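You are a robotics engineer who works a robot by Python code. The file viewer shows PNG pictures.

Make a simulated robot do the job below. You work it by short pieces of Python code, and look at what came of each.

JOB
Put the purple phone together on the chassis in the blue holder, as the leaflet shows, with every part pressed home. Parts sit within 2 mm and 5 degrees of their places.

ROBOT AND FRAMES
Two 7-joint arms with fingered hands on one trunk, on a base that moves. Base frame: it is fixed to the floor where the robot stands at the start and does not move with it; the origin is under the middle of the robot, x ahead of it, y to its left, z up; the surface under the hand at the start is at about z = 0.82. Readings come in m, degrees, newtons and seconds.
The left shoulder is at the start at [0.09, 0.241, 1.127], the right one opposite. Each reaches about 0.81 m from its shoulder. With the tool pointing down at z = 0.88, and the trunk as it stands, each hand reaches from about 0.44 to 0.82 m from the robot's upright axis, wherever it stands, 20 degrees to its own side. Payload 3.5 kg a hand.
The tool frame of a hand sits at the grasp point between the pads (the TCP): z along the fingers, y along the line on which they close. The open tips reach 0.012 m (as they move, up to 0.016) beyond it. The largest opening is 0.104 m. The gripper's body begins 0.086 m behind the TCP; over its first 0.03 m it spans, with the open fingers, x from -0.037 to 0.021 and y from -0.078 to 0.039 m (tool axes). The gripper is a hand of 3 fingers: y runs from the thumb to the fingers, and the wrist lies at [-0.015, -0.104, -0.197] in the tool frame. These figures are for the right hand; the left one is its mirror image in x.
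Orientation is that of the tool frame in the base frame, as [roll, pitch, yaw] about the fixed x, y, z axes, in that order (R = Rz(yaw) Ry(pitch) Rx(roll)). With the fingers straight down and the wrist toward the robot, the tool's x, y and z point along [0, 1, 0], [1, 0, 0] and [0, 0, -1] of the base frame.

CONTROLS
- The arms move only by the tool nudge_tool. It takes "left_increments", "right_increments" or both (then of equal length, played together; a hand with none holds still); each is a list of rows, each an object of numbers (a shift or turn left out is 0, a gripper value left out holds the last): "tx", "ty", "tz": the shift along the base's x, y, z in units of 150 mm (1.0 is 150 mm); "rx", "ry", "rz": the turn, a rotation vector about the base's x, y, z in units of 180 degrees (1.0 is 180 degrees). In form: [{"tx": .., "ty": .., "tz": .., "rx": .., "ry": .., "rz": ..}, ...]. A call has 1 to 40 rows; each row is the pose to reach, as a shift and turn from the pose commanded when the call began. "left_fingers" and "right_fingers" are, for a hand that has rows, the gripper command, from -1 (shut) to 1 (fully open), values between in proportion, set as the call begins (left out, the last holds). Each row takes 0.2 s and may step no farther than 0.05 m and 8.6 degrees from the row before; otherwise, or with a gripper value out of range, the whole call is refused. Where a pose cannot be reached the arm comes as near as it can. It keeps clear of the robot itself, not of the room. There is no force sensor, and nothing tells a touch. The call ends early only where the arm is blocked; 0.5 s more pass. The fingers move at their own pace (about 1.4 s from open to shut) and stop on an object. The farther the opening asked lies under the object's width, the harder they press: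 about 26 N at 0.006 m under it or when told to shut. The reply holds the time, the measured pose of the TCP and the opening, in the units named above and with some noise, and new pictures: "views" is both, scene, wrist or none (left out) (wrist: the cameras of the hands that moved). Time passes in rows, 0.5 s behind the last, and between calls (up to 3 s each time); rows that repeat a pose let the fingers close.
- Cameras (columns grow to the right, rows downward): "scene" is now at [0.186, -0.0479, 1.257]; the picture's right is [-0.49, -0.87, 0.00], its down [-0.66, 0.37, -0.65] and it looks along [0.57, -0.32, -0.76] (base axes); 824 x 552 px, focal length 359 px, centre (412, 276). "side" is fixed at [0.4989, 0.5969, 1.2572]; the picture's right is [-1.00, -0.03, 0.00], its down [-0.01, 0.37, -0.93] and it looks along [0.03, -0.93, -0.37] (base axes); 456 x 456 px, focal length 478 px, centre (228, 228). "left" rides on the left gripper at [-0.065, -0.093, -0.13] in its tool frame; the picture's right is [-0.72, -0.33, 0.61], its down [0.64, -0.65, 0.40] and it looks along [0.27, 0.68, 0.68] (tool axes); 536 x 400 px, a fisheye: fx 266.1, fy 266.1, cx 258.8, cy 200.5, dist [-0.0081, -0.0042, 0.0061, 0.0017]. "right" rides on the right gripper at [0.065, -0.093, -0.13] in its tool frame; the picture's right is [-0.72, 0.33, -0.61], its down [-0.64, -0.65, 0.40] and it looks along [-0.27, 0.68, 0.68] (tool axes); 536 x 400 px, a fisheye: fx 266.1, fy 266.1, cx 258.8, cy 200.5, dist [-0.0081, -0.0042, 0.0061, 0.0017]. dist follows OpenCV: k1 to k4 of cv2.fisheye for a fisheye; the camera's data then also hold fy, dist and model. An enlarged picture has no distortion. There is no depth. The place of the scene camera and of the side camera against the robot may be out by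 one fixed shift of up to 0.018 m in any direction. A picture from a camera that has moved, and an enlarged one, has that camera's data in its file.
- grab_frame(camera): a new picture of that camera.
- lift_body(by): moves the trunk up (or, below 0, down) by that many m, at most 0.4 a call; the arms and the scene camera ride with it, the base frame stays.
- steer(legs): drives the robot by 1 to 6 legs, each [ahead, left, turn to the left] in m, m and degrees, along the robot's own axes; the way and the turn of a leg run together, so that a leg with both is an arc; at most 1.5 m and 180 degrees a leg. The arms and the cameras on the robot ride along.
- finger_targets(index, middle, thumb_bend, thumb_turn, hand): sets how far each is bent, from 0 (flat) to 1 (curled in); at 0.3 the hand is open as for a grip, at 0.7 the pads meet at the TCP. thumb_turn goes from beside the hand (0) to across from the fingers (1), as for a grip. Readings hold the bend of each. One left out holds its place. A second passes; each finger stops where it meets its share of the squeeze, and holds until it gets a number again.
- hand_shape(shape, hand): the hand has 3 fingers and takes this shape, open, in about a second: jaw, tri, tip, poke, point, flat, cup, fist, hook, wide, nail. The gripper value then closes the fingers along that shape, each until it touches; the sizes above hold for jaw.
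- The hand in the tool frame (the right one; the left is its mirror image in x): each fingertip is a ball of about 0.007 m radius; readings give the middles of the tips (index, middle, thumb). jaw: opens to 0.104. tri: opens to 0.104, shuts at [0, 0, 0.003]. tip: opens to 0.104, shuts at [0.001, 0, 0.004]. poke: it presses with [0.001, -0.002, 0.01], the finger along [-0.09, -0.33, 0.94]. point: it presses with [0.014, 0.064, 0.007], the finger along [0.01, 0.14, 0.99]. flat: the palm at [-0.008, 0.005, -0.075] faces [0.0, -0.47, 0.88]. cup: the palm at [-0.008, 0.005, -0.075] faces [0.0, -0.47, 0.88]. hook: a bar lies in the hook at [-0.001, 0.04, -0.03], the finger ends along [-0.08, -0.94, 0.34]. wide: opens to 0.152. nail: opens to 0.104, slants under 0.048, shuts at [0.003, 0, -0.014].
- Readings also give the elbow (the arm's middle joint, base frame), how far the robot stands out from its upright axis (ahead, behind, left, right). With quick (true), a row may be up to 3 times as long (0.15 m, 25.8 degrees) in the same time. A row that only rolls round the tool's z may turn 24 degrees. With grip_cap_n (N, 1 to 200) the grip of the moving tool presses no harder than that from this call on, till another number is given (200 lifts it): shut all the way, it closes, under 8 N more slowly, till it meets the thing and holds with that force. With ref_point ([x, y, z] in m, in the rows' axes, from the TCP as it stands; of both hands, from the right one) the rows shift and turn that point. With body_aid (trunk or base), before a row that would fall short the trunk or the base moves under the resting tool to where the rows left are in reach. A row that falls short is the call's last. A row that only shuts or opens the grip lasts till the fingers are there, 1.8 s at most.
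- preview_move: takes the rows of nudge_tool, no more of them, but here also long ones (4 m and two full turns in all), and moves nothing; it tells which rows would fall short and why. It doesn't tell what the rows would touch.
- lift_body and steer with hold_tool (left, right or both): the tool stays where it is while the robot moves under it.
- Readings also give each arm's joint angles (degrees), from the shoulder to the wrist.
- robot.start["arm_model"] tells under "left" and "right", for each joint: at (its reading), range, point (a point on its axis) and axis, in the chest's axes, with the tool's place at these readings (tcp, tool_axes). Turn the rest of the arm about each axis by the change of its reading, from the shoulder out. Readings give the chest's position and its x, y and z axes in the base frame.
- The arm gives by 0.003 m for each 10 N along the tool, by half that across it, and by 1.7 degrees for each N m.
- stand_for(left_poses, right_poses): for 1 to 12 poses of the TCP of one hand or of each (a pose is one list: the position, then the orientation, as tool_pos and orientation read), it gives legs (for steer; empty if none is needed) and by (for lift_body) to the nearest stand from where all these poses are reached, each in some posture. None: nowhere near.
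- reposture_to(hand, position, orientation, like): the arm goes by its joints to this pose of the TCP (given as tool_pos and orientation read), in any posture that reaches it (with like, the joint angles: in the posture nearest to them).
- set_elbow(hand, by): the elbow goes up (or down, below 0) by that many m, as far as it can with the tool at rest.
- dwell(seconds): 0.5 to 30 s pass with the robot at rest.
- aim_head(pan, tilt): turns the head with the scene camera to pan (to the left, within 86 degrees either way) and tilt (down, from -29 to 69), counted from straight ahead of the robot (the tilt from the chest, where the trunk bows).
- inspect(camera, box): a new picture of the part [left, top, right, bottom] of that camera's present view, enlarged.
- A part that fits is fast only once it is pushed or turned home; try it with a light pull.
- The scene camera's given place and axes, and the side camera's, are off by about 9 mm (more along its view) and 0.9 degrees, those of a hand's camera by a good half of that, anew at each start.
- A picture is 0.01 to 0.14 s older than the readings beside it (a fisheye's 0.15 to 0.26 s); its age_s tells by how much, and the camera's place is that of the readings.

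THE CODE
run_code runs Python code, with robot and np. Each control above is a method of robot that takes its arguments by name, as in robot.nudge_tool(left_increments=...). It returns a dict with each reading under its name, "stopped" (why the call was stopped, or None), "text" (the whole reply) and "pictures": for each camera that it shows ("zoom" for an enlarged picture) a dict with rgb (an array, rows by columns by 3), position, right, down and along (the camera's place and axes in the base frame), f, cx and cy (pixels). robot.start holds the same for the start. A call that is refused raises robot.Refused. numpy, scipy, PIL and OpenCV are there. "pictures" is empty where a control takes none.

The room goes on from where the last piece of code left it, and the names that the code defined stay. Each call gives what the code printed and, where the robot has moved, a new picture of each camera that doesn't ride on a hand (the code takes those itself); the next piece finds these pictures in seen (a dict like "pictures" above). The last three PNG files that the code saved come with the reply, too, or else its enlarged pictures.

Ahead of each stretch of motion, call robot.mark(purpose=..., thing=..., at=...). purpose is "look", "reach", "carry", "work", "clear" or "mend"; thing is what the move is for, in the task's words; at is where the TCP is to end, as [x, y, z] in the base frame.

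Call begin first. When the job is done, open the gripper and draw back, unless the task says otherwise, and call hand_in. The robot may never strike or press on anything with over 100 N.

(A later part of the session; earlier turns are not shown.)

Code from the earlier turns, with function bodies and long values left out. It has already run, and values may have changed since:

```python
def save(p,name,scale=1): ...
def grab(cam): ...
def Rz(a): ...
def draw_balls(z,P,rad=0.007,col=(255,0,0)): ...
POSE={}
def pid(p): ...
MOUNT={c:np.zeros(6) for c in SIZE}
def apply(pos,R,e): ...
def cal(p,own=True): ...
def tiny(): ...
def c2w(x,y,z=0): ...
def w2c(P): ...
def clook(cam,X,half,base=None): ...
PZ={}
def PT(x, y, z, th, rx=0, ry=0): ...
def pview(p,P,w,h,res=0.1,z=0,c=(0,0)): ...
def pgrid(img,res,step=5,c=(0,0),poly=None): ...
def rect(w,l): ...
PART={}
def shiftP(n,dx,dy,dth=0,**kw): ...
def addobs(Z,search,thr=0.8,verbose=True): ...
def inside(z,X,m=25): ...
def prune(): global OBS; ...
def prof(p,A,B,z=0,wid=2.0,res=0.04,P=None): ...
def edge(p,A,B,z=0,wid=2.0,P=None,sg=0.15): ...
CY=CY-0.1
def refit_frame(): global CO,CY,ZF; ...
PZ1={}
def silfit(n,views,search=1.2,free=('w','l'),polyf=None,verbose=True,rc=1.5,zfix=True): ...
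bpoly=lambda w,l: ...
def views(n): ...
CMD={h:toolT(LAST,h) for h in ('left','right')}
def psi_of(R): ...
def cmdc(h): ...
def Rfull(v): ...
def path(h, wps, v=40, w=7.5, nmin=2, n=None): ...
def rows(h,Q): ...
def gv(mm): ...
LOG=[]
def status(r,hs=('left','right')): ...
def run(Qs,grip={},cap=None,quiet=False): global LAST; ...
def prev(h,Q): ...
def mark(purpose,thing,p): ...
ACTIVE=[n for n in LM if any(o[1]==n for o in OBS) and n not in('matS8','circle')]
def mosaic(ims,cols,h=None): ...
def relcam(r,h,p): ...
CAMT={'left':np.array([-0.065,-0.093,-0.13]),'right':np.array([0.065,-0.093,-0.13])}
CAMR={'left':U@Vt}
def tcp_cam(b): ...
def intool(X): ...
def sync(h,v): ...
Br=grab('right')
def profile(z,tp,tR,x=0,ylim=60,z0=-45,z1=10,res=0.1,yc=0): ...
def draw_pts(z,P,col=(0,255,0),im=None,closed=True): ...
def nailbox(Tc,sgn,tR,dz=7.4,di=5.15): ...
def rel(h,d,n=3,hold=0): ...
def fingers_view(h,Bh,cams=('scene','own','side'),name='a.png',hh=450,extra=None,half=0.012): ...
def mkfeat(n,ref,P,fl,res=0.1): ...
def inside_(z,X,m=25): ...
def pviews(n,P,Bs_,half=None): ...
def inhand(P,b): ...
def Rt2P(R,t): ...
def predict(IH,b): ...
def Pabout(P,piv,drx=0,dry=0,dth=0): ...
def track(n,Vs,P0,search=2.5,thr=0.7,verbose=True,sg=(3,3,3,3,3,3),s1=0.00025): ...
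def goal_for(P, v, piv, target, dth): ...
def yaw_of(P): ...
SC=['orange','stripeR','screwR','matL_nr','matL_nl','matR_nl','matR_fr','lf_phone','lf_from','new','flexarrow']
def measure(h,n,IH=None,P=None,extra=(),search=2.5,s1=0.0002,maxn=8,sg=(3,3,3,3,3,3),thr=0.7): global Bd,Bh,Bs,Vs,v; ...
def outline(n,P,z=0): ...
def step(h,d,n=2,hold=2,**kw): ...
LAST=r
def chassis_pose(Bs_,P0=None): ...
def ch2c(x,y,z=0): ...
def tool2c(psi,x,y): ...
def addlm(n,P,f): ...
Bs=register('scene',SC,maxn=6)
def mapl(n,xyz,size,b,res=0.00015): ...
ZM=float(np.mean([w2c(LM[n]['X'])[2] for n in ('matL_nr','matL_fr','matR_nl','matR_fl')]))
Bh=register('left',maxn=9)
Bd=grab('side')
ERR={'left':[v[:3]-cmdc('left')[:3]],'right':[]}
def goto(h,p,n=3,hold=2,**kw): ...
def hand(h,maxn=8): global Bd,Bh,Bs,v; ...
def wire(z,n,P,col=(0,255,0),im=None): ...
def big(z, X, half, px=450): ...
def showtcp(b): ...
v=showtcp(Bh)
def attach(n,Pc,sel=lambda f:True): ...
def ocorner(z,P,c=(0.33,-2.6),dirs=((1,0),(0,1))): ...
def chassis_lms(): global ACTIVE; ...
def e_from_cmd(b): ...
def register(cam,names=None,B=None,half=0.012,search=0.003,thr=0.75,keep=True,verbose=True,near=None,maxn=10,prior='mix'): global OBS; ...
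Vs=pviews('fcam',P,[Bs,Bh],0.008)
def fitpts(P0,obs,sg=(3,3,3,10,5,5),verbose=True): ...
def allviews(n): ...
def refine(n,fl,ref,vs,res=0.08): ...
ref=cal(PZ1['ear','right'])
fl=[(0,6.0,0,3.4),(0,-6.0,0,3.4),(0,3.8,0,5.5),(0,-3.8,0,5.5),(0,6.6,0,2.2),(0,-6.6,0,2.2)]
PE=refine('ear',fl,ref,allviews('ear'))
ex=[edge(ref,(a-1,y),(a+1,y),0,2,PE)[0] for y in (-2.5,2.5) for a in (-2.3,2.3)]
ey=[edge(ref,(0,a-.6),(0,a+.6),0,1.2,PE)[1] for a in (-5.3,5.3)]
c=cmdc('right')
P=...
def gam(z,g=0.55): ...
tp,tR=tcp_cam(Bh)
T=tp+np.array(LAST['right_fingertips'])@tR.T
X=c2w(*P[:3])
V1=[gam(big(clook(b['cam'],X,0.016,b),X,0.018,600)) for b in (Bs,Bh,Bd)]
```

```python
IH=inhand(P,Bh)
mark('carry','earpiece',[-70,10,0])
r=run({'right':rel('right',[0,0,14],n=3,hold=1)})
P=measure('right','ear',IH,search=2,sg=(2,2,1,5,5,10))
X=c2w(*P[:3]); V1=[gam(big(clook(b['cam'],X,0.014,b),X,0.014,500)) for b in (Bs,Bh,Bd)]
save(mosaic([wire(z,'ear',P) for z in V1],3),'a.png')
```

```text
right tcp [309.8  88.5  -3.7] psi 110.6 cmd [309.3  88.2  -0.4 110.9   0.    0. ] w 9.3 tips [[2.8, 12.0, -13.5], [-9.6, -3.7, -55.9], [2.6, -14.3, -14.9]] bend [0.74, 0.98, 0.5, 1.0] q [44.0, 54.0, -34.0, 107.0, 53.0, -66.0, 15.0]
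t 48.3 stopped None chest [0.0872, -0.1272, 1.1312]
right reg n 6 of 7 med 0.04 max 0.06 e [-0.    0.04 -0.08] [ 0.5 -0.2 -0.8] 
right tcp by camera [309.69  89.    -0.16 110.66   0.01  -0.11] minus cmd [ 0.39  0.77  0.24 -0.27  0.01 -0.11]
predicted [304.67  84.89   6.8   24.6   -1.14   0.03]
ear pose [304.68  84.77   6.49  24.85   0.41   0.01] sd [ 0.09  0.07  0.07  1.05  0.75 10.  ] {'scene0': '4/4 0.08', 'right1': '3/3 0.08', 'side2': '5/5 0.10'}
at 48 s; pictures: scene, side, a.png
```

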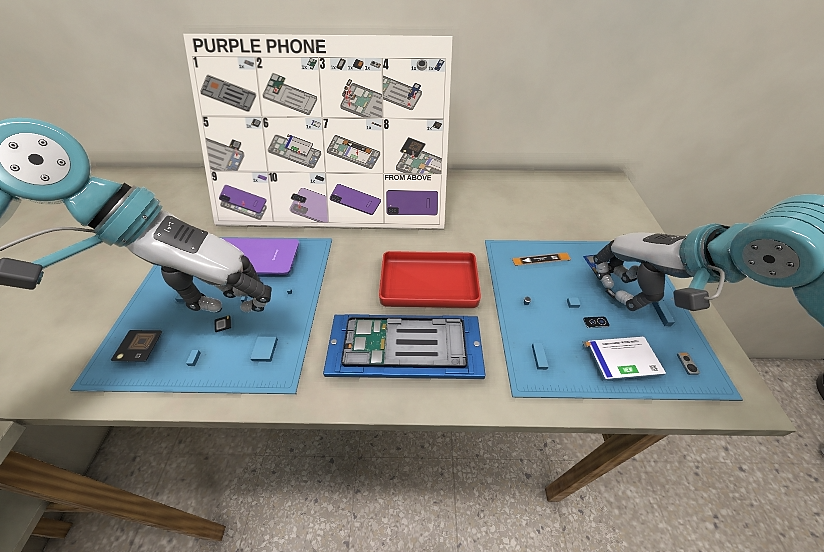

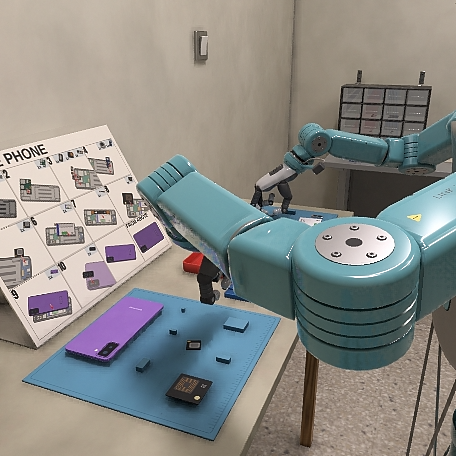

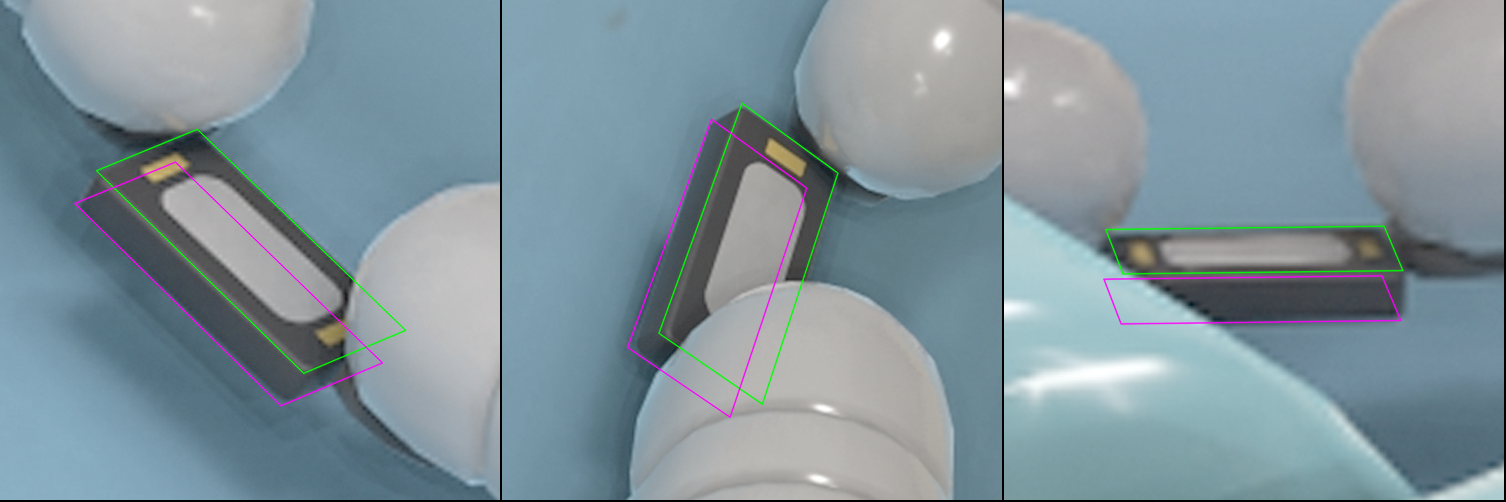

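```python
P[4:6]=0; IH=inhand(P,Bh); EAR=(-75.2,8.05)
for f in PART['chassis']['F']:
    if abs(f['p'][0]+75.2)<1 and abs(f['p'][1]+8.9)<1: f['gone']=True
PART['chassis']['F']=[f for f in PART['chassis']['F'] if not f.get('gone')]
tgt=ch2c(*EAR); G=goal_for(P,v,[0,0,-3],[tgt[0],tgt[1],6.5],PART['chassis']['P'][3]-P[3]); G[3]+=0.25; print(G)
mark('carry','earpiece',G)
Q=path('right',[[270,70,22,107],[100,15,30,95],[G[0]+25,G[1],G[2]+16,G[3]+1],G],v=40); Q=np.r_[Q,Q[-1:],Q[-1:]]
r=run({'right':Q})
Bs=register('scene',SC,maxn=5); PC=chassis_pose([Bs]); chassis_lms()
Bl=register('left',maxn=10)
P=measure('right','ear',IH,extra=[Bl],search=2,sg=(2,2,1,5,5,10),maxn=10)
X=c2w(*P[:3]); V1=[gam(big(clook(b['cam'],X,0.014,b),X,0.014,440)) for b in (Bs,Bh,Bd,Bl)]
save(mosaic([wire(z,'ear',P) for z in V1],4),'a.png'); print(ch2c(*EAR))
```

```text
[-68.9958  10.0775   2.8508  86.1297]
right tcp [-68.5  12.2   1.6] psi 86.2 cmd [-69.   10.1   2.9  86.1   0.    0. ] w 9.2 tips [[2.0, 11.0, -12.5], [-9.6, -3.7, -55.9], [2.6, -14.3, -14.9]] bend [0.74, 0.98, 0.5, 1.0] q [68.0, -4.0, -76.0, 94.0, 18.0, -105.0, 83.0]
t 51.4 stopped None chest [0.0872, -0.1272, 1.1312]
scene reg n 5 of 7 med 0.02 max 0.03 e [ 0. -0. -0.] [ 1.5 -1.   1.3] 
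no match
left reg n 11 of 14 med 0.04 max 0.10 e [-0.06 -0.1   0.05] [-2.2  0.7  0.4] 
right reg n 3 of 22 med 0.04 max 0.04 e [-0.01 -0.01 -0.16] [ 1.1 -0.4  1. ] WEAK
right tcp by camera [-68.38  13.67   3.59  86.27  -0.2   -0.22] minus cmd [ 0.62  3.6   0.74  0.14 -0.2  -0.22]
predicted [-74.7   11.91  10.23   0.46  -0.16  -0.11]
ear pose [-74.73  12.11   9.73   0.5    0.98  -0.11] sd [0.19 0.07 0.15 1.41 1.04 9.99] {'scene0': '0/0 0.00', 'right1': '3/3 0.05', 'side2': '0/0 0.00', 'left3': '6/6 0.10'}
[-75.319    8.3384  -0.0034]
at 51 s; pictures: scene, side, a.png
```

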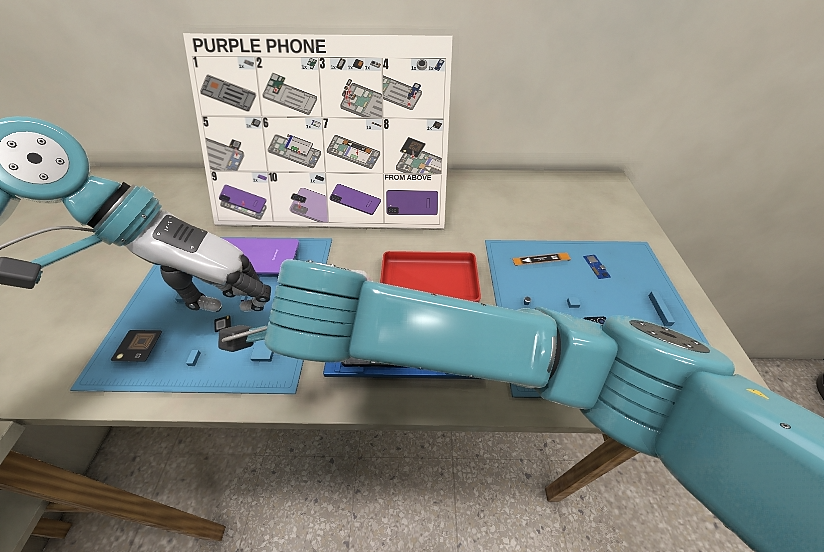

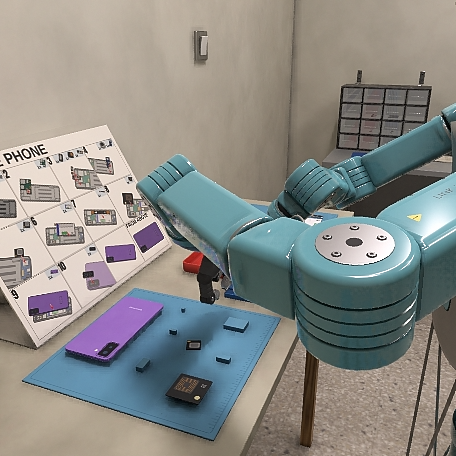

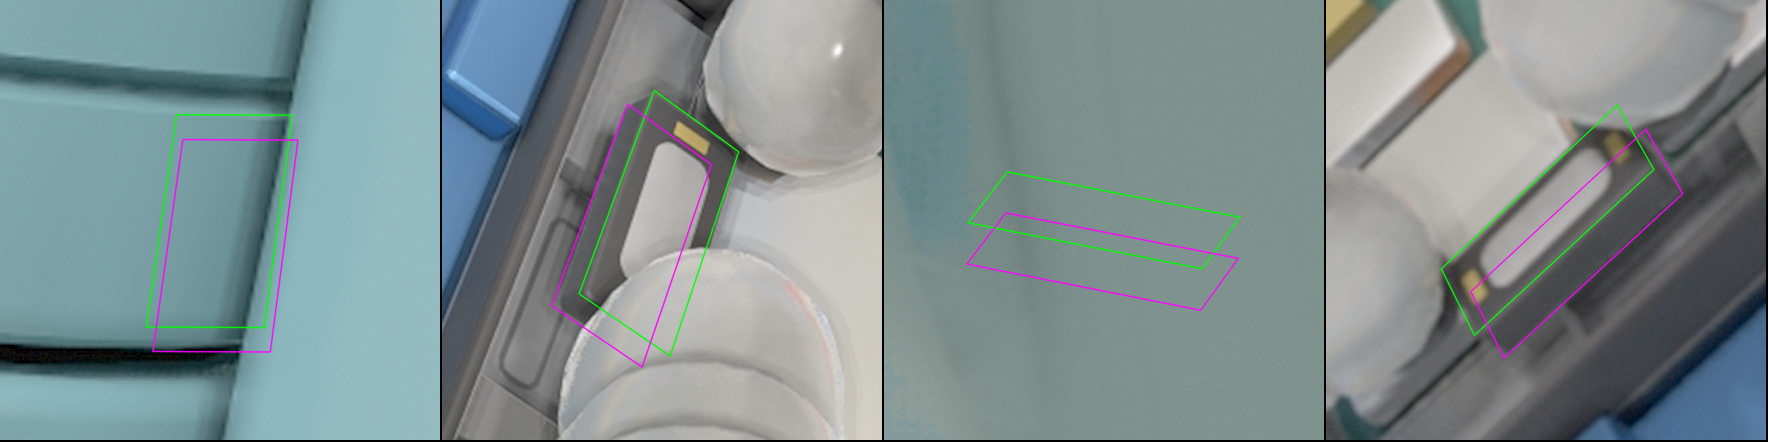

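```python
_reg=register
def register(cam,names=None,**kw):
    b=_reg(cam,names,**kw)
    if not b['ok'] and cam!='scene':
        kw.update(search=0.006,prior='raw',thr=0.8); b=_reg(cam,[n for n in ACTIVE if not n.startswith('tick')],**kw)
    return b
Bh=register('right',maxn=10); v=showtcp(Bh); print([ (k[0]) for k in Bh['Z']]); addobs(Bh['Z'],0.001)
PC=chassis_pose([Bh,Bl])
Vs=pviews('ear',P,[Bh,Bl]); P,ob=track('ear',Vs,P,search=1.5,sg=(2,2,1,5,5,10)); print(ch2c(*EAR))
save(Bh,'a.png',1.4)
```

```text
right reg n 3 of 22 med 0.04 max 0.04 e [-0.01 -0.01 -0.16] [ 1.1 -0.4  1. ] WEAK
right reg n 8 of 17 med 0.09 max 0.14 e [-0.06 -0.03 -0.18] [ 1.4 -0.6  0.7] 
right tcp by camera [-68.32  13.54   3.9   86.27  -0.26  -0.23] minus cmd [ 0.67  3.46  1.05  0.14 -0.26 -0.23]
['matL_nr', 'ch_5', 'matS5', 'screwL', 'ch_20', 'spk', 'ch_8', 'ch_16', 'matS0', 'ch_12', 'matL_fr', 'ch_0', 'ch_4', 'lf_from', 'matS10', 'ch_25', 'lf_4']
matL_nr/right 0.87(-0.04 -0.01); ch_5/right 0.68(-0.10 -0.55)X; matS5/right 0.74(0.06 0.03)X; screwL/right 0.88(-0.12 -0.04); ch_20/right 0.56(0.14 0.30)X; spk/right 0.97(-0.01 -0.11); ch_8/right 0.00(-1.00 0.50)X; ch_16/right 0.80(0.18 0.11); matS0/right 0.00(-1.00 1.00)X; ch_12/right 0.00(-1.00 0.00)X; matL_fr/right 0.99(0.04 -0.03); ch_0/right 0.05(0.01 0.04)X; ch_4/right 0.95(0.21 0.51); lf_from/right 0.99(0.12 0.03); matS10/right 0.99(-0.12 0.04); ch_25/right 0.00(-0.96 0.96)X; lf_4/right 1.00(0.02 -0.01); 
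chassis pose [-0.09  0.54 -0.02  0.01 -0.    0.03] sd [0.05 0.03 0.03 0.03 0.02 0.02] {'right0': '3/3 0.10', 'right1': '6/6 0.05', 'left2': '5/6 0.15', 'left3': '3/3 0.05'}
ear pose [-74.43  12.21   9.58   1.7    2.84  -0.35] sd [0.24 0.09 0.21 2.01 1.42 9.96] {'right0': '3/3 0.03', 'left1': '4/4 0.14'}
[-75.2907   8.5813   0.0101]
at 51 s; pictures: a.png
```

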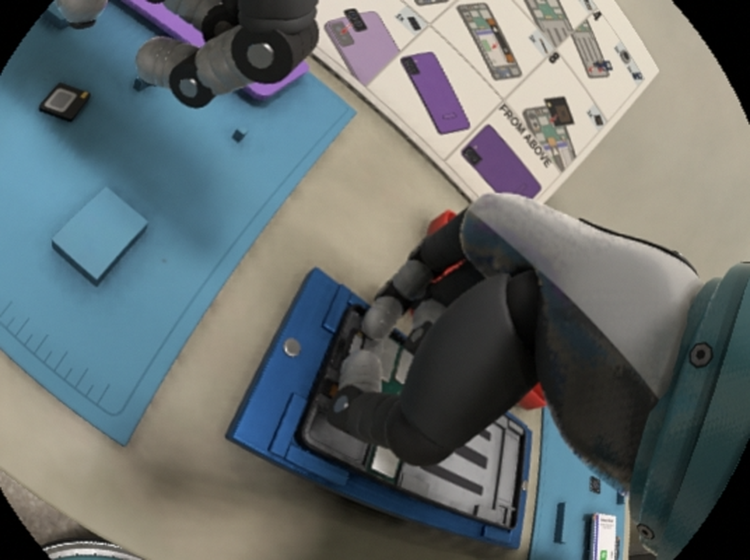

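```python
P=PT(-74.6,12.15,9.8,0.8); IH=inhand(P,Bh); ERR['right'].pop()
r=step('right',[-0.1,-0.4,-1.8,-0.5],n=2,hold=2)
def two(n,IH,h='right',P=None,sg=(2,2,1,5,5,10),search=1.5,half=0.014,name='a.png',cams=None):
    global Bl,Br,Bh,v,Vs,Bs,Bd
    Bl=register('left',maxn=10,verbose=False); Br=register('right',maxn=10,verbose=False); Bh=Bl if h=='left' else Br; v=showtcp(Bh); ERR[h].append(v[:3]-cmdc(h)[:3])
    if P is None: P=predict(IH,Bh); print('predicted',P.round(2))
    Bs=register('scene',SC,maxn=5,verbose=False); Bd=grab('side')
    bs=[{'scene':Bs,'side':Bd,'left':Bl,'right':Br}[c] for c in (cams or ('right','left'))]
    Vs=pviews(n,P,bs); P,ob=track(n,Vs,P,search=search,sg=sg)
    X=c2w(*P[:3]); global V1; V1=[gam(big(clook(b['cam'],X,half,b),X,half,560 if len(bs)<4 else 440),0.7) for b in bs]
    save(mosaic([wire(z,n,P) for z in V1],4),name); return P
P=two('ear',IH); print(ch2c(*EAR))
```

```text
right reg n 2 of 22 med 0.01 max 0.01 e [-0.08  0.01  0.1 ] [ 0.6  2.5 -0.8] WEAK
right tcp by camera [-67.81  13.01   1.58  85.77  -0.11  -0.17] minus cmd [ 1.29  3.33  0.53  0.14 -0.11 -0.17]
predicted [-74.09  11.66   7.49   0.3    0.14   0.06]
ear pose [-74.15  11.43   7.91   1.14   0.6    0.02] sd [ 0.19  0.06  0.16  1.62  1.23 10.  ] {'right0': '3/3 0.03', 'left1': '5/5 0.04'}
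[-75.2907   8.5813   0.0101]
at 52 s; pictures: scene, side, a.png
```

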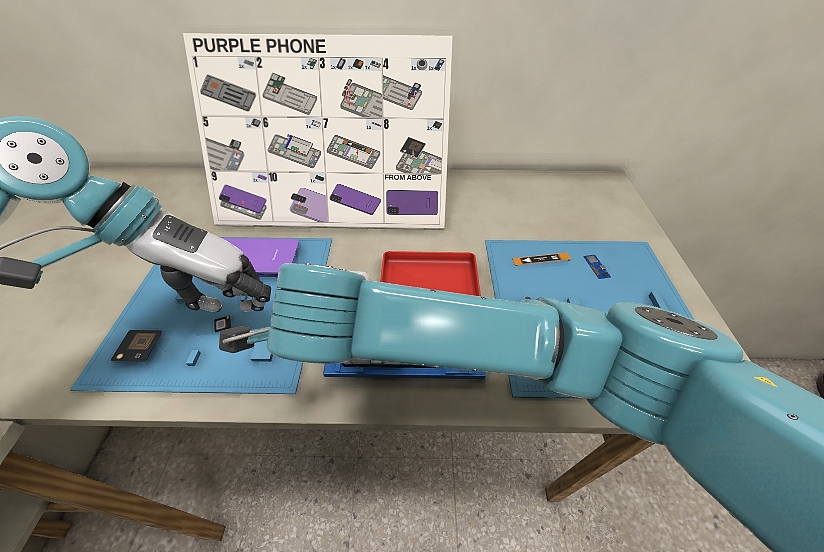

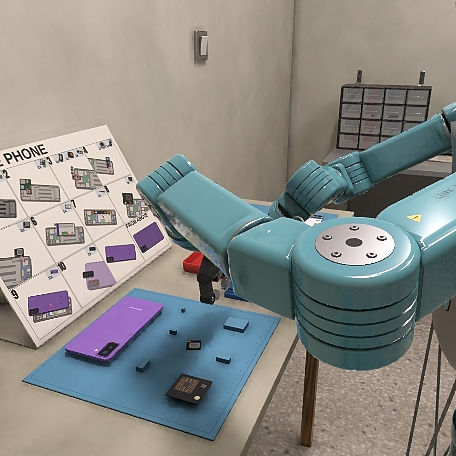

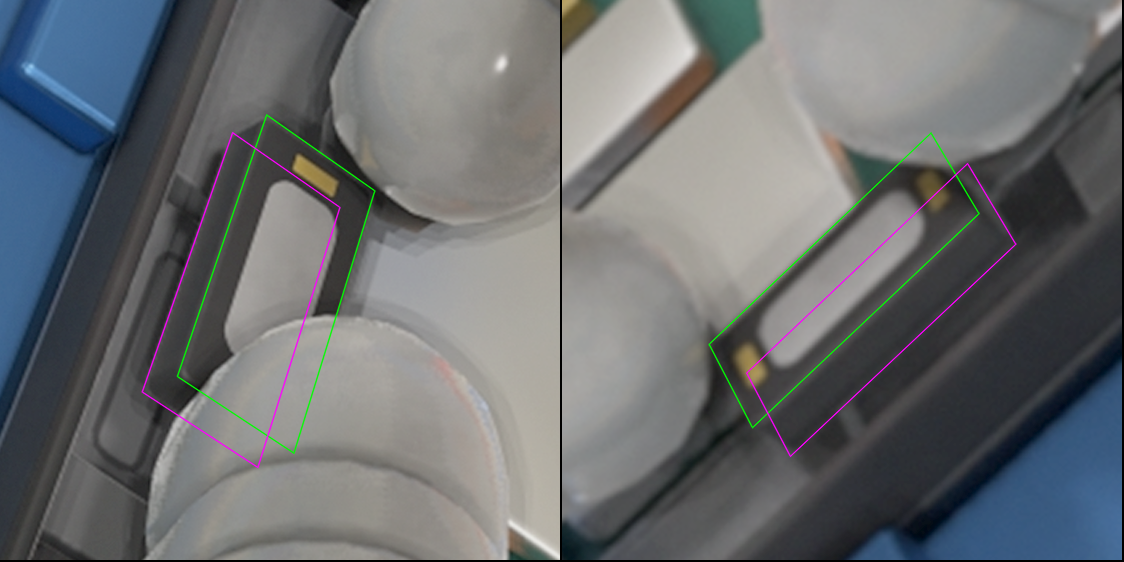

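```python
def ear_yaw(P,Vs):
    out=[]
    for z in Vs:
        ys=np.array([-1.5,0,1.5,3]) if z['cam']=='right' else np.array([-3,-1.5,0,1.5,3])
        for a in (-2.28,2.28):
            xs=[edge(z,(a-.9,y),(a+.9,y),0,1.2,P)[0] for y in ys]; k=np.polyfit(ys,xs,1); out.append((z['cam'],round(P[3]-np.degrees(k[0]),2),round(k[1]-a,2)))
    print(out)
ear_yaw(P,Vs); IH=inhand(P,Bh)
def e_from_cmd(b):
    h=b['cam']; k=pid(b); pos0,R0_=apply(POSE[k]['pos'],POSE[k]['R'],MOUNT[h]); mt,mR=apply(CAMT[h],CAMR[h],MOUNT[h])
    pos=CMD[h][0]+Rz(CY)@BIAS[h]/1000+(R0_.T@mR)@mt
    return np.r_[0,0,0,R0_@(pos-pos0)]
BIAS={'left':np.zeros(3),'right':np.array([1,3.3,0.6])}
r=step('right',[-1.1,-2.95,-1.0,-0.6],n=2,hold=2)
P=two('ear',IH); ear_yaw(P,Vs); print(ch2c(*EAR))
```

```text
[('right', np.float64(1.38), np.float64(0.12)), ('right', np.float64(-3.5), np.float64(-0.06)), ('left', np.float64(1.96), np.float64(0.1)), ('left', np.float64(2.05), np.float64(0.24))]
right tcp by camera [-69.81   8.66   0.62  85.25  -0.13  -0.13] minus cmd [ 0.38  1.93  0.56  0.22 -0.13 -0.13]
predicted [-76.16   7.14   6.94   0.62   0.59   0.06]
ear pose [-76.16   7.15   7.     0.6    0.63   0.06] sd [ 0.19  0.06  0.16  1.62  1.25 10.  ] {'right0': '3/3 0.02', 'left1': '5/5 0.04'}
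[('right', np.float64(0.82), np.float64(0.11)), ('right', np.float64(-3.97), np.float64(-0.08)), ('left', np.float64(1.13), np.float64(0.12)), ('left', np.float64(1.06), np.float64(0.21))]
[-75.2907   8.5813   0.0101]
at 53 s; pictures: scene, side, a.png
```

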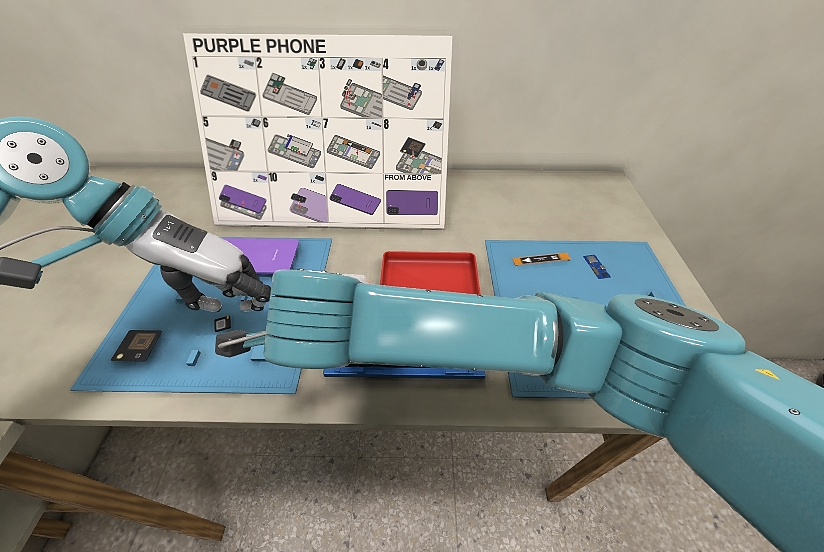

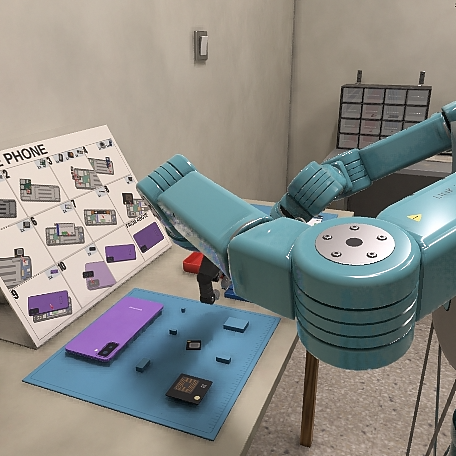

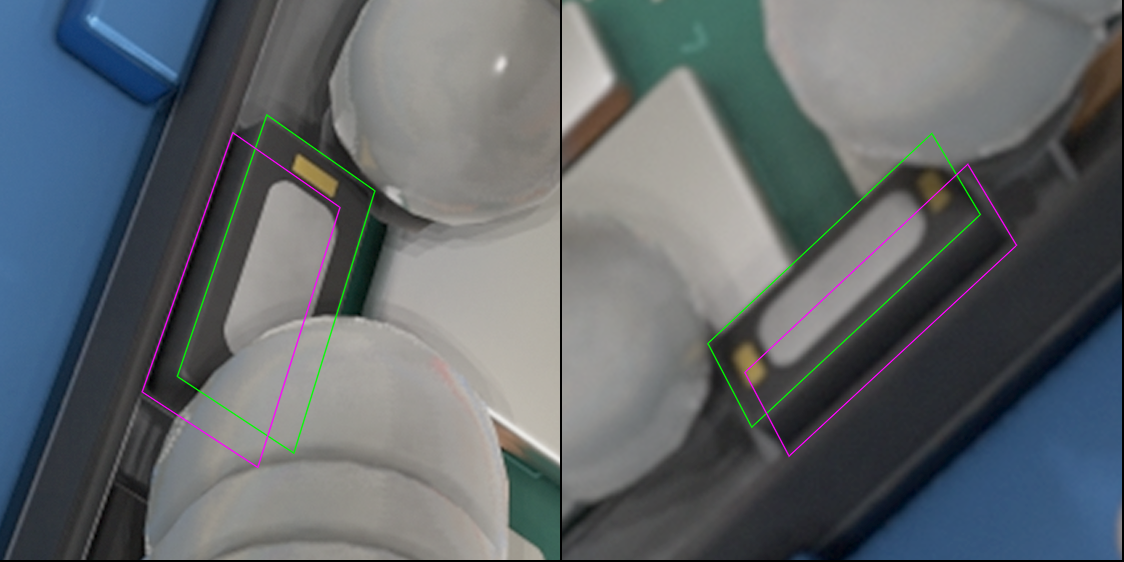

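```python
IH=inhand(P,Bh); BIAS['right']=np.array([0.4,2.0,0.6])
r=step('right',[0.7,1.3,-0.4,-0.8],n=1,hold=2)
P=two('ear',IH); ear_yaw(P,Vs); print(ch2c(*EAR))
```

```text
right tcp by camera [-68.79   8.51   0.35  84.27  -0.19  -0.14] minus cmd [ 0.71  0.48  0.7   0.04 -0.19 -0.14]
predicted [-75.16   7.11   6.74  -0.38   0.57   0.05]
ear pose [-75.18   7.12   6.71  -0.5    0.37   0.06] sd [ 0.19  0.06  0.15  1.55  1.19 10.  ] {'right0': '3/3 0.02', 'left1': '5/5 0.04'}
[('right', np.float64(-0.15), np.float64(0.12)), ('right', np.float64(-6.55), np.float64(-0.11)), ('left', np.float64(0.05), np.float64(0.11)), ('left', np.float64(0.04), np.float64(0.24))]
[-75.2907   8.5813   0.0101]
at 54 s; pictures: scene, side, a.png
```

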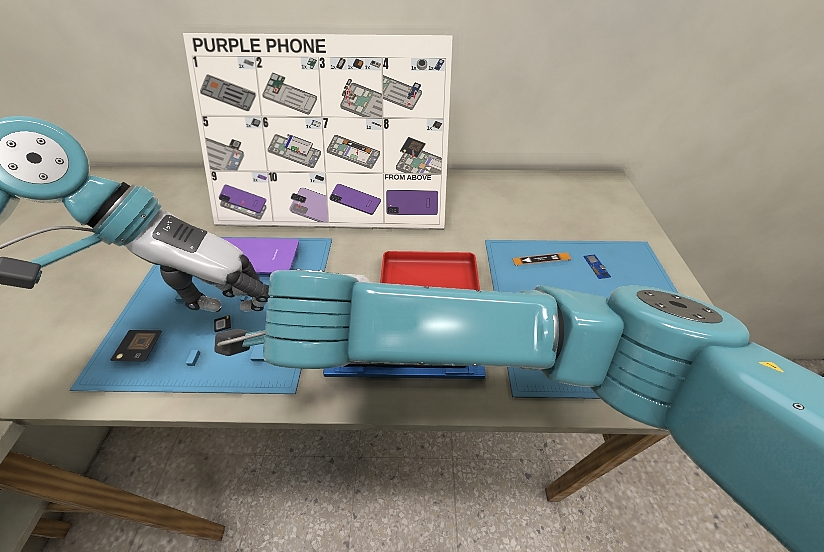

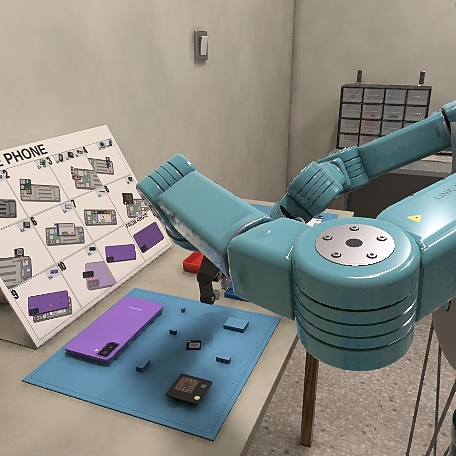

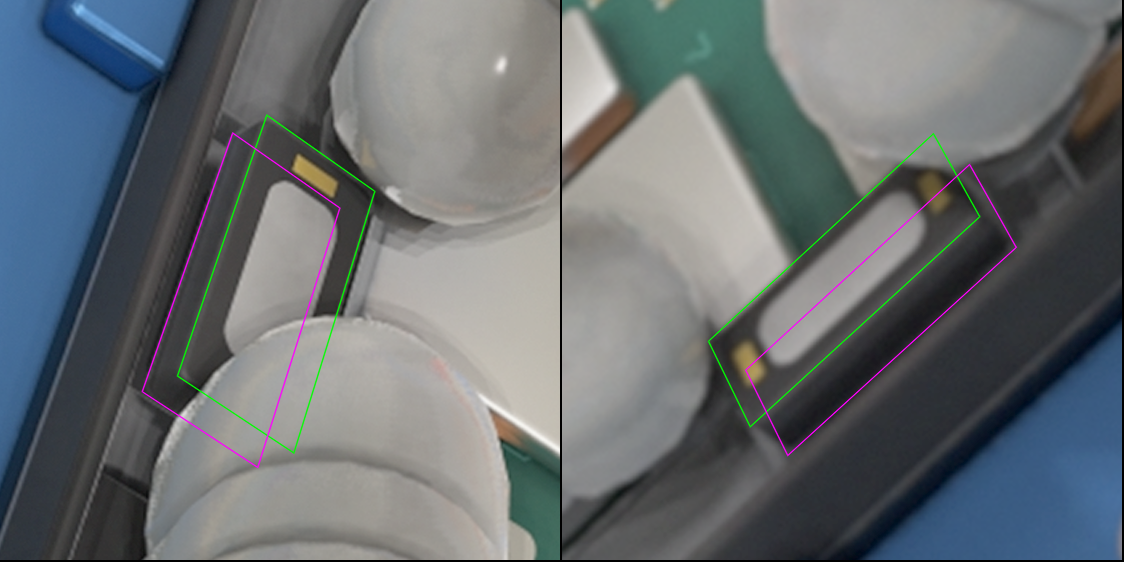

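```python
IH=inhand(P,Bh); BIAS['right']=np.array([0.6,0.5,0.6])
r=step('right',[-0.15,1.35,-0.6,0],n=1,hold=2)
P=two('ear',IH); print(ch2c(*EAR))
for l in LOG[-6:]:
    r_=l[0]; print(r_['time_s'],(w2c(r_['right_tool_pos'])-w2c(l[1]['right'][0])).round(1),r_['right_joint angles'],r_['right_elbow'])
```

```text
right tcp by camera [-68.77  10.06  -0.45  84.28  -0.13  -0.16] minus cmd [ 0.88  0.68  0.5   0.05 -0.13 -0.16]
predicted [-75.16   8.66   5.91  -0.49   0.43   0.04]
ear pose [-75.02   8.83   5.58  -0.4    0.88   0.04] sd [ 0.2   0.06  0.16  1.62  1.26 10.  ] {'right0': '3/3 0.05', 'left1': '5/5 0.08'}
[-75.2907   8.5813   0.0101]
48.3 [ 0.5  0.3 -3.3] [44.0, 54.3, -33.8, 107.4, 53.2, -66.5, 15.4] [0.0627, -0.6228, 0.9821]
51.4 [ 0.4  2.1 -1.3] [68.2, -4.2, -76.3, 94.1, 18.5, -105.2, 83.2] [0.2802, -0.3979, 0.9693]
52.3 [-0.4  3.2 -2.1] [70.4, -3.8, -78.8, 94.1, 21.2, -104.5, 86.3] [0.2844, -0.4006, 0.9776]
53.2 [-0.3  1.  -2.2] [72.1, -3.8, -81.0, 94.3, 23.3, -104.4, 89.2] [0.2914, -0.4002, 0.9861]
53.9 [-0.5  0.1 -1.2] [74.2, -3.7, -82.8, 94.2, 25.8, -104.2, 92.2] [0.2927, -0.4061, 0.9931]
54.6 [-0.5  0.5 -2. ] [75.3, -3.6, -84.0, 93.7, 27.0, -103.2, 93.1] [0.2958, -0.4054, 1.0007]
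at 55 s; pictures: scene, side, a.png
```

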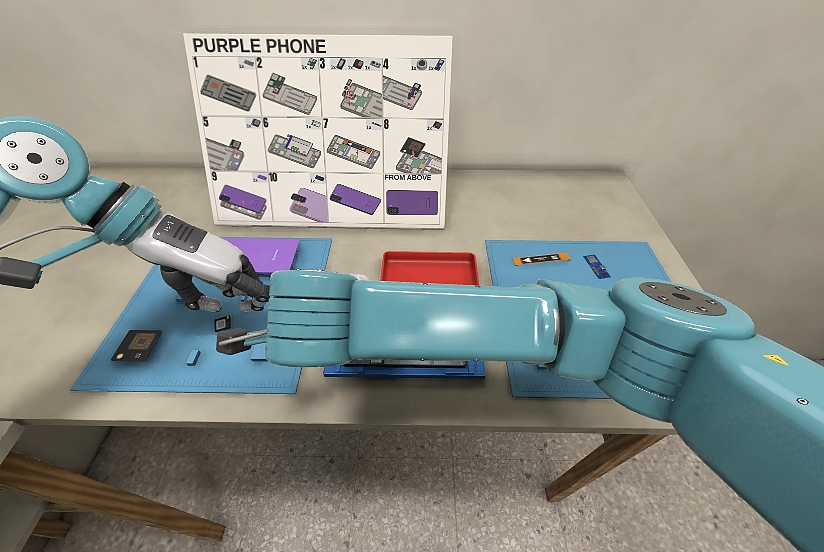

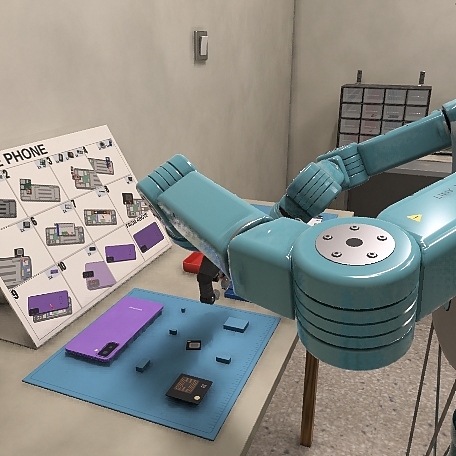

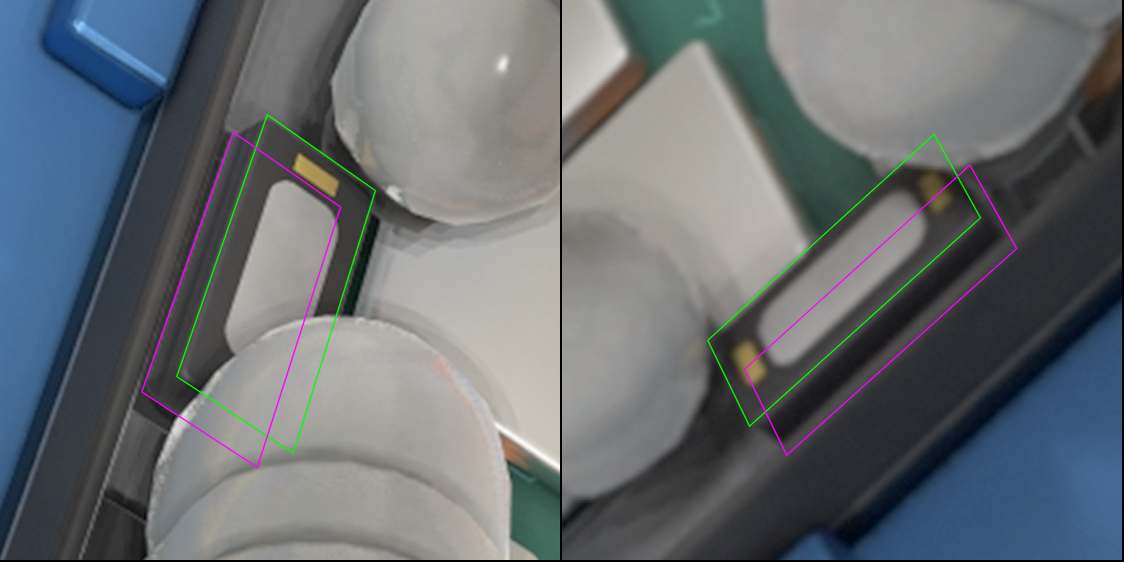

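```python
r=step('right',[0,0,0],n=1,hold=1,grip={'right':17},cap=200); status(r,['right'])
P=two('ear',IH,P=PT(-75.2,8.55,3.0,0),search=2); print(ch2c(*EAR))
```

```text
right tcp [-70.2   9.9  -2.7] psi 84.2 cmd [-69.6   9.4  -0.9  84.2   0.    0. ] w 17.4 tips [[3.4, 15.6, -13.7], [-9.3, -4.2, -47.6], [2.7, -16.3, -14.3]] bend [0.72, 0.93, 0.5, 1.0] q [75.0, -4.0, -84.0, 94.0, 27.0, -103.0, 93.0]
t 56.0 stopped None chest [0.0873, -0.1278, 1.1312]
right tcp by camera [-68.7   10.32  -0.72  84.24  -0.2   -0.11] minus cmd [ 0.94  0.95  0.23  0.01 -0.2  -0.11]
ear pose [-75.92   8.63   2.9   -0.62  -0.13  -0.01] sd [ 0.08  0.05  0.08  0.64  0.59 10.  ] {'right0': '4/4 0.03', 'left1': '6/6 0.02'}
[-75.2907   8.5813   0.0101]
at 56 s; pictures: scene, side, a.png
```

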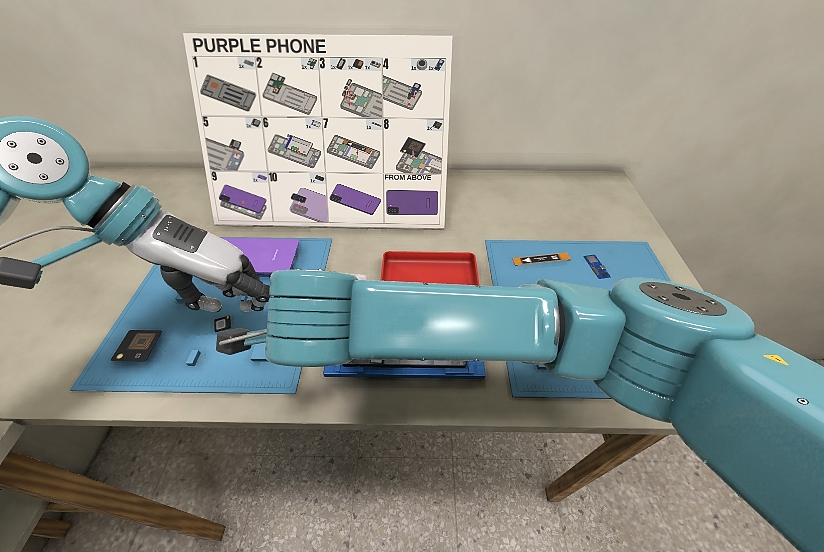

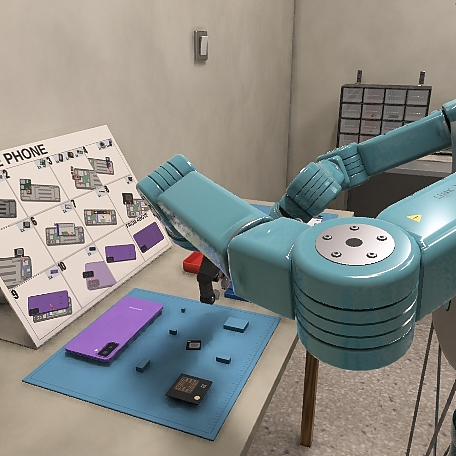

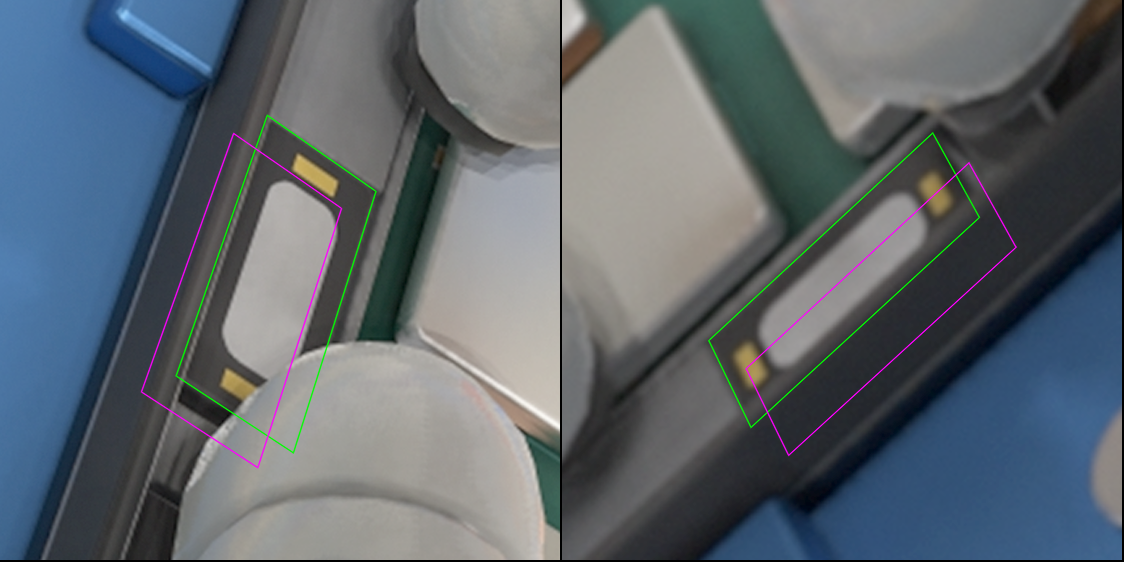

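```python
PART['chassis']['F']=[f for f in PART['chassis']['F'] if not(abs(f['p'][0]+75.2)<1 and f['p'][1]>0)]; chassis_lms()
PR=PART['rcam']['P']; print(PR)
ref=cal(PZ1['rcam','right']); vs=allviews('rcam')
PR=refine('rcam',[(12.8,3.2,0,3.2),(12.8,-3.2,0,3.2),(12.5,0,0,3.5)],ref,vs)
PART['rcam']['t']=PR[2]-ZM-0.1; silfit('rcam',vs,search=0.9,rc=1.2)
save(mosaic([pgrid(pview(z,PR,38,22,0.05),0.05,2,poly=rect(PART['rcam']['w'],PART['rcam']['l'])) for z in (ref,vs[0],vs[1])],2),'a.png')
```

```text
[372.8363 -22.0994  -5.      92.3      0.       0.    ]
rcam pose [372.71 -22.02  -5.2   92.3   -0.    -0.  ] sd [0.08 0.06 0.13 0.05 0.05 0.05] {'scene0': '1/1 0.08', 'scene1': '1/1 0.04', 'right2': '3/3 0.11'}
rcam [372.56 -22.37  -5.2   91.73   0.     0.  ] w l t [30.02 14.29  3.85] res med 0.035 48
at 56 s; pictures: a.png
```

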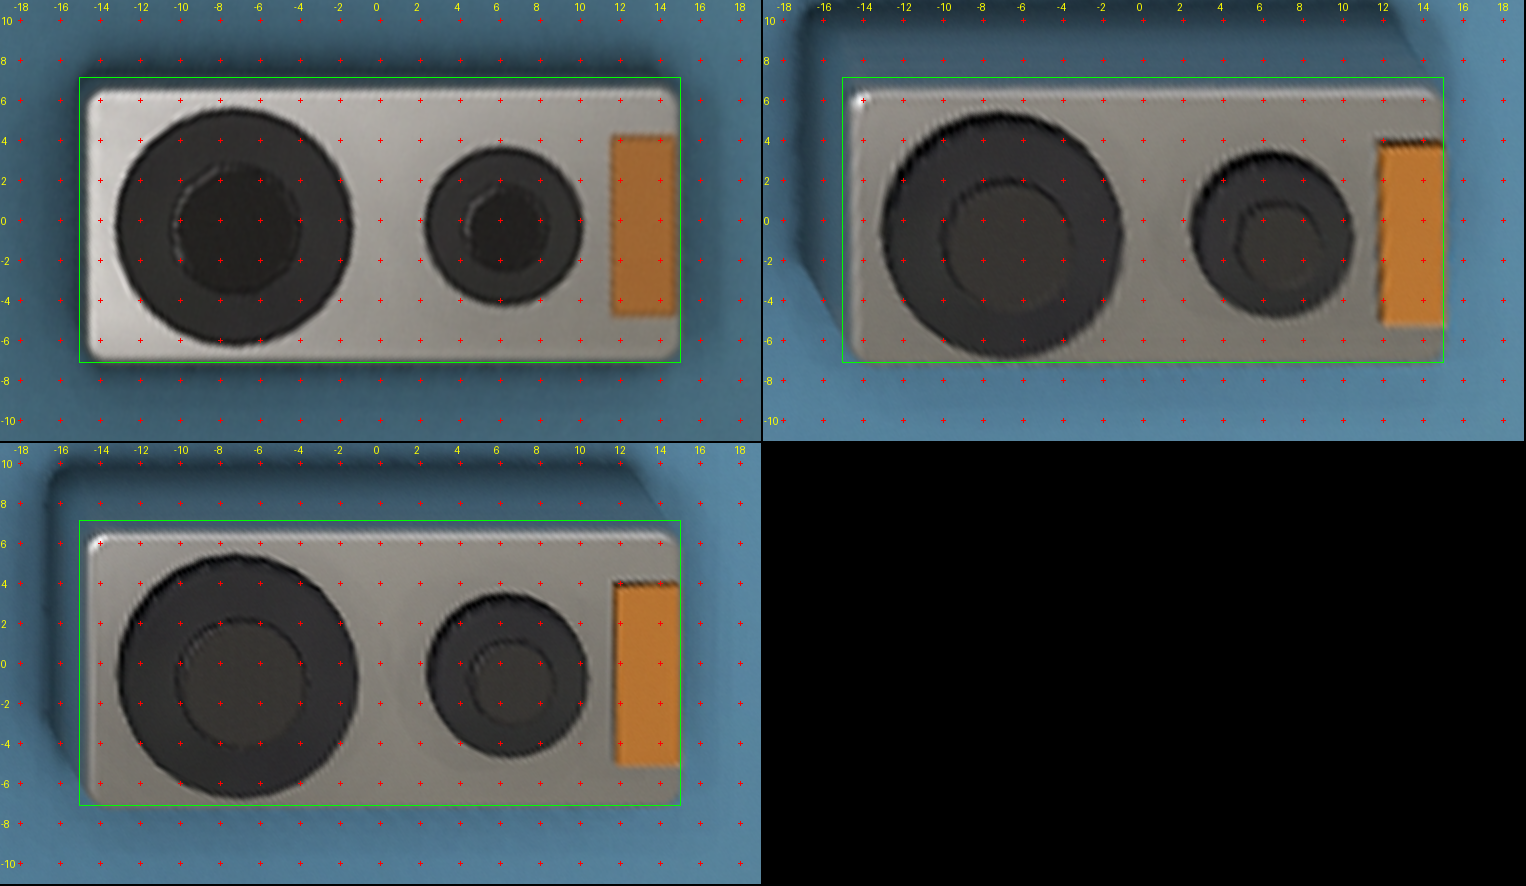

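```python
shiftP('rcam',0.2,-0.2,0,w=29.6,l=13.7,t=3.95); PR=PART['rcam']['P']
mkfeat('rcam',ref,PR,[(-7.5,0,0.45,12.6),(6,0,0.45,9),(12.5,3.6,0.3,3.6),(12.5,-3.6,0.3,3.6),(-11.5,0,0.45,5.5),(-11,4,0.3,4.5),(-11,-4,0.3,4.5),(10.5,0,0.4,5)],0.08)
psi=90+PR[3]; g=PR[:2]-tool2c(psi,2.8,-0.8); print(g,psi)
BIAS['right']=np.zeros(3)
mark('reach','rear camera',[g[0],g[1],-13])
Q=path('right',[[-66,8,14,85],[-20,0,38,95],[300,-22,40,168],[g[0],g[1],-5,psi]],v=40); Q=np.r_[Q,Q[-1:],Q[-1:]]
r=run({'right':Q},{'right':17})
hand('right',10); fingers_view('right',Bh,cams=('scene','own'),half=0.016,hh=400)
```

```text
[371.87  -19.392] 181.7318442421055
right tcp [370.4 -18.6  -5.4] psi 181.8 cmd [371.9 -19.4  -5.  181.7   0.    0. ] w 17.5 tips [[3.4, 15.6, -13.7], [-8.6, -4.2, -46.7], [2.7, -16.3, -14.3]] bend [0.72, 0.93, 0.5, 1.0] q [76.0, 74.0, -78.0, 94.0, 120.0, -69.0, -82.0]
t 59.8 stopped None chest [0.0874, -0.1278, 1.131]
right reg n 17 of 22 med 0.07 max 0.31 e [-0.27 -0.08  0.02] [-0.6 -2.3  1.5] 
right tcp by camera [368.34 -18.56  -3.46 181.65   0.07   0.01] minus cmd [-3.53  0.83  1.54 -0.09  0.07  0.01]
index [352.8 -22.4  10.2] thumb [384.7 -20.8  10.8]
at 60 s; pictures: scene, side, a.png
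```

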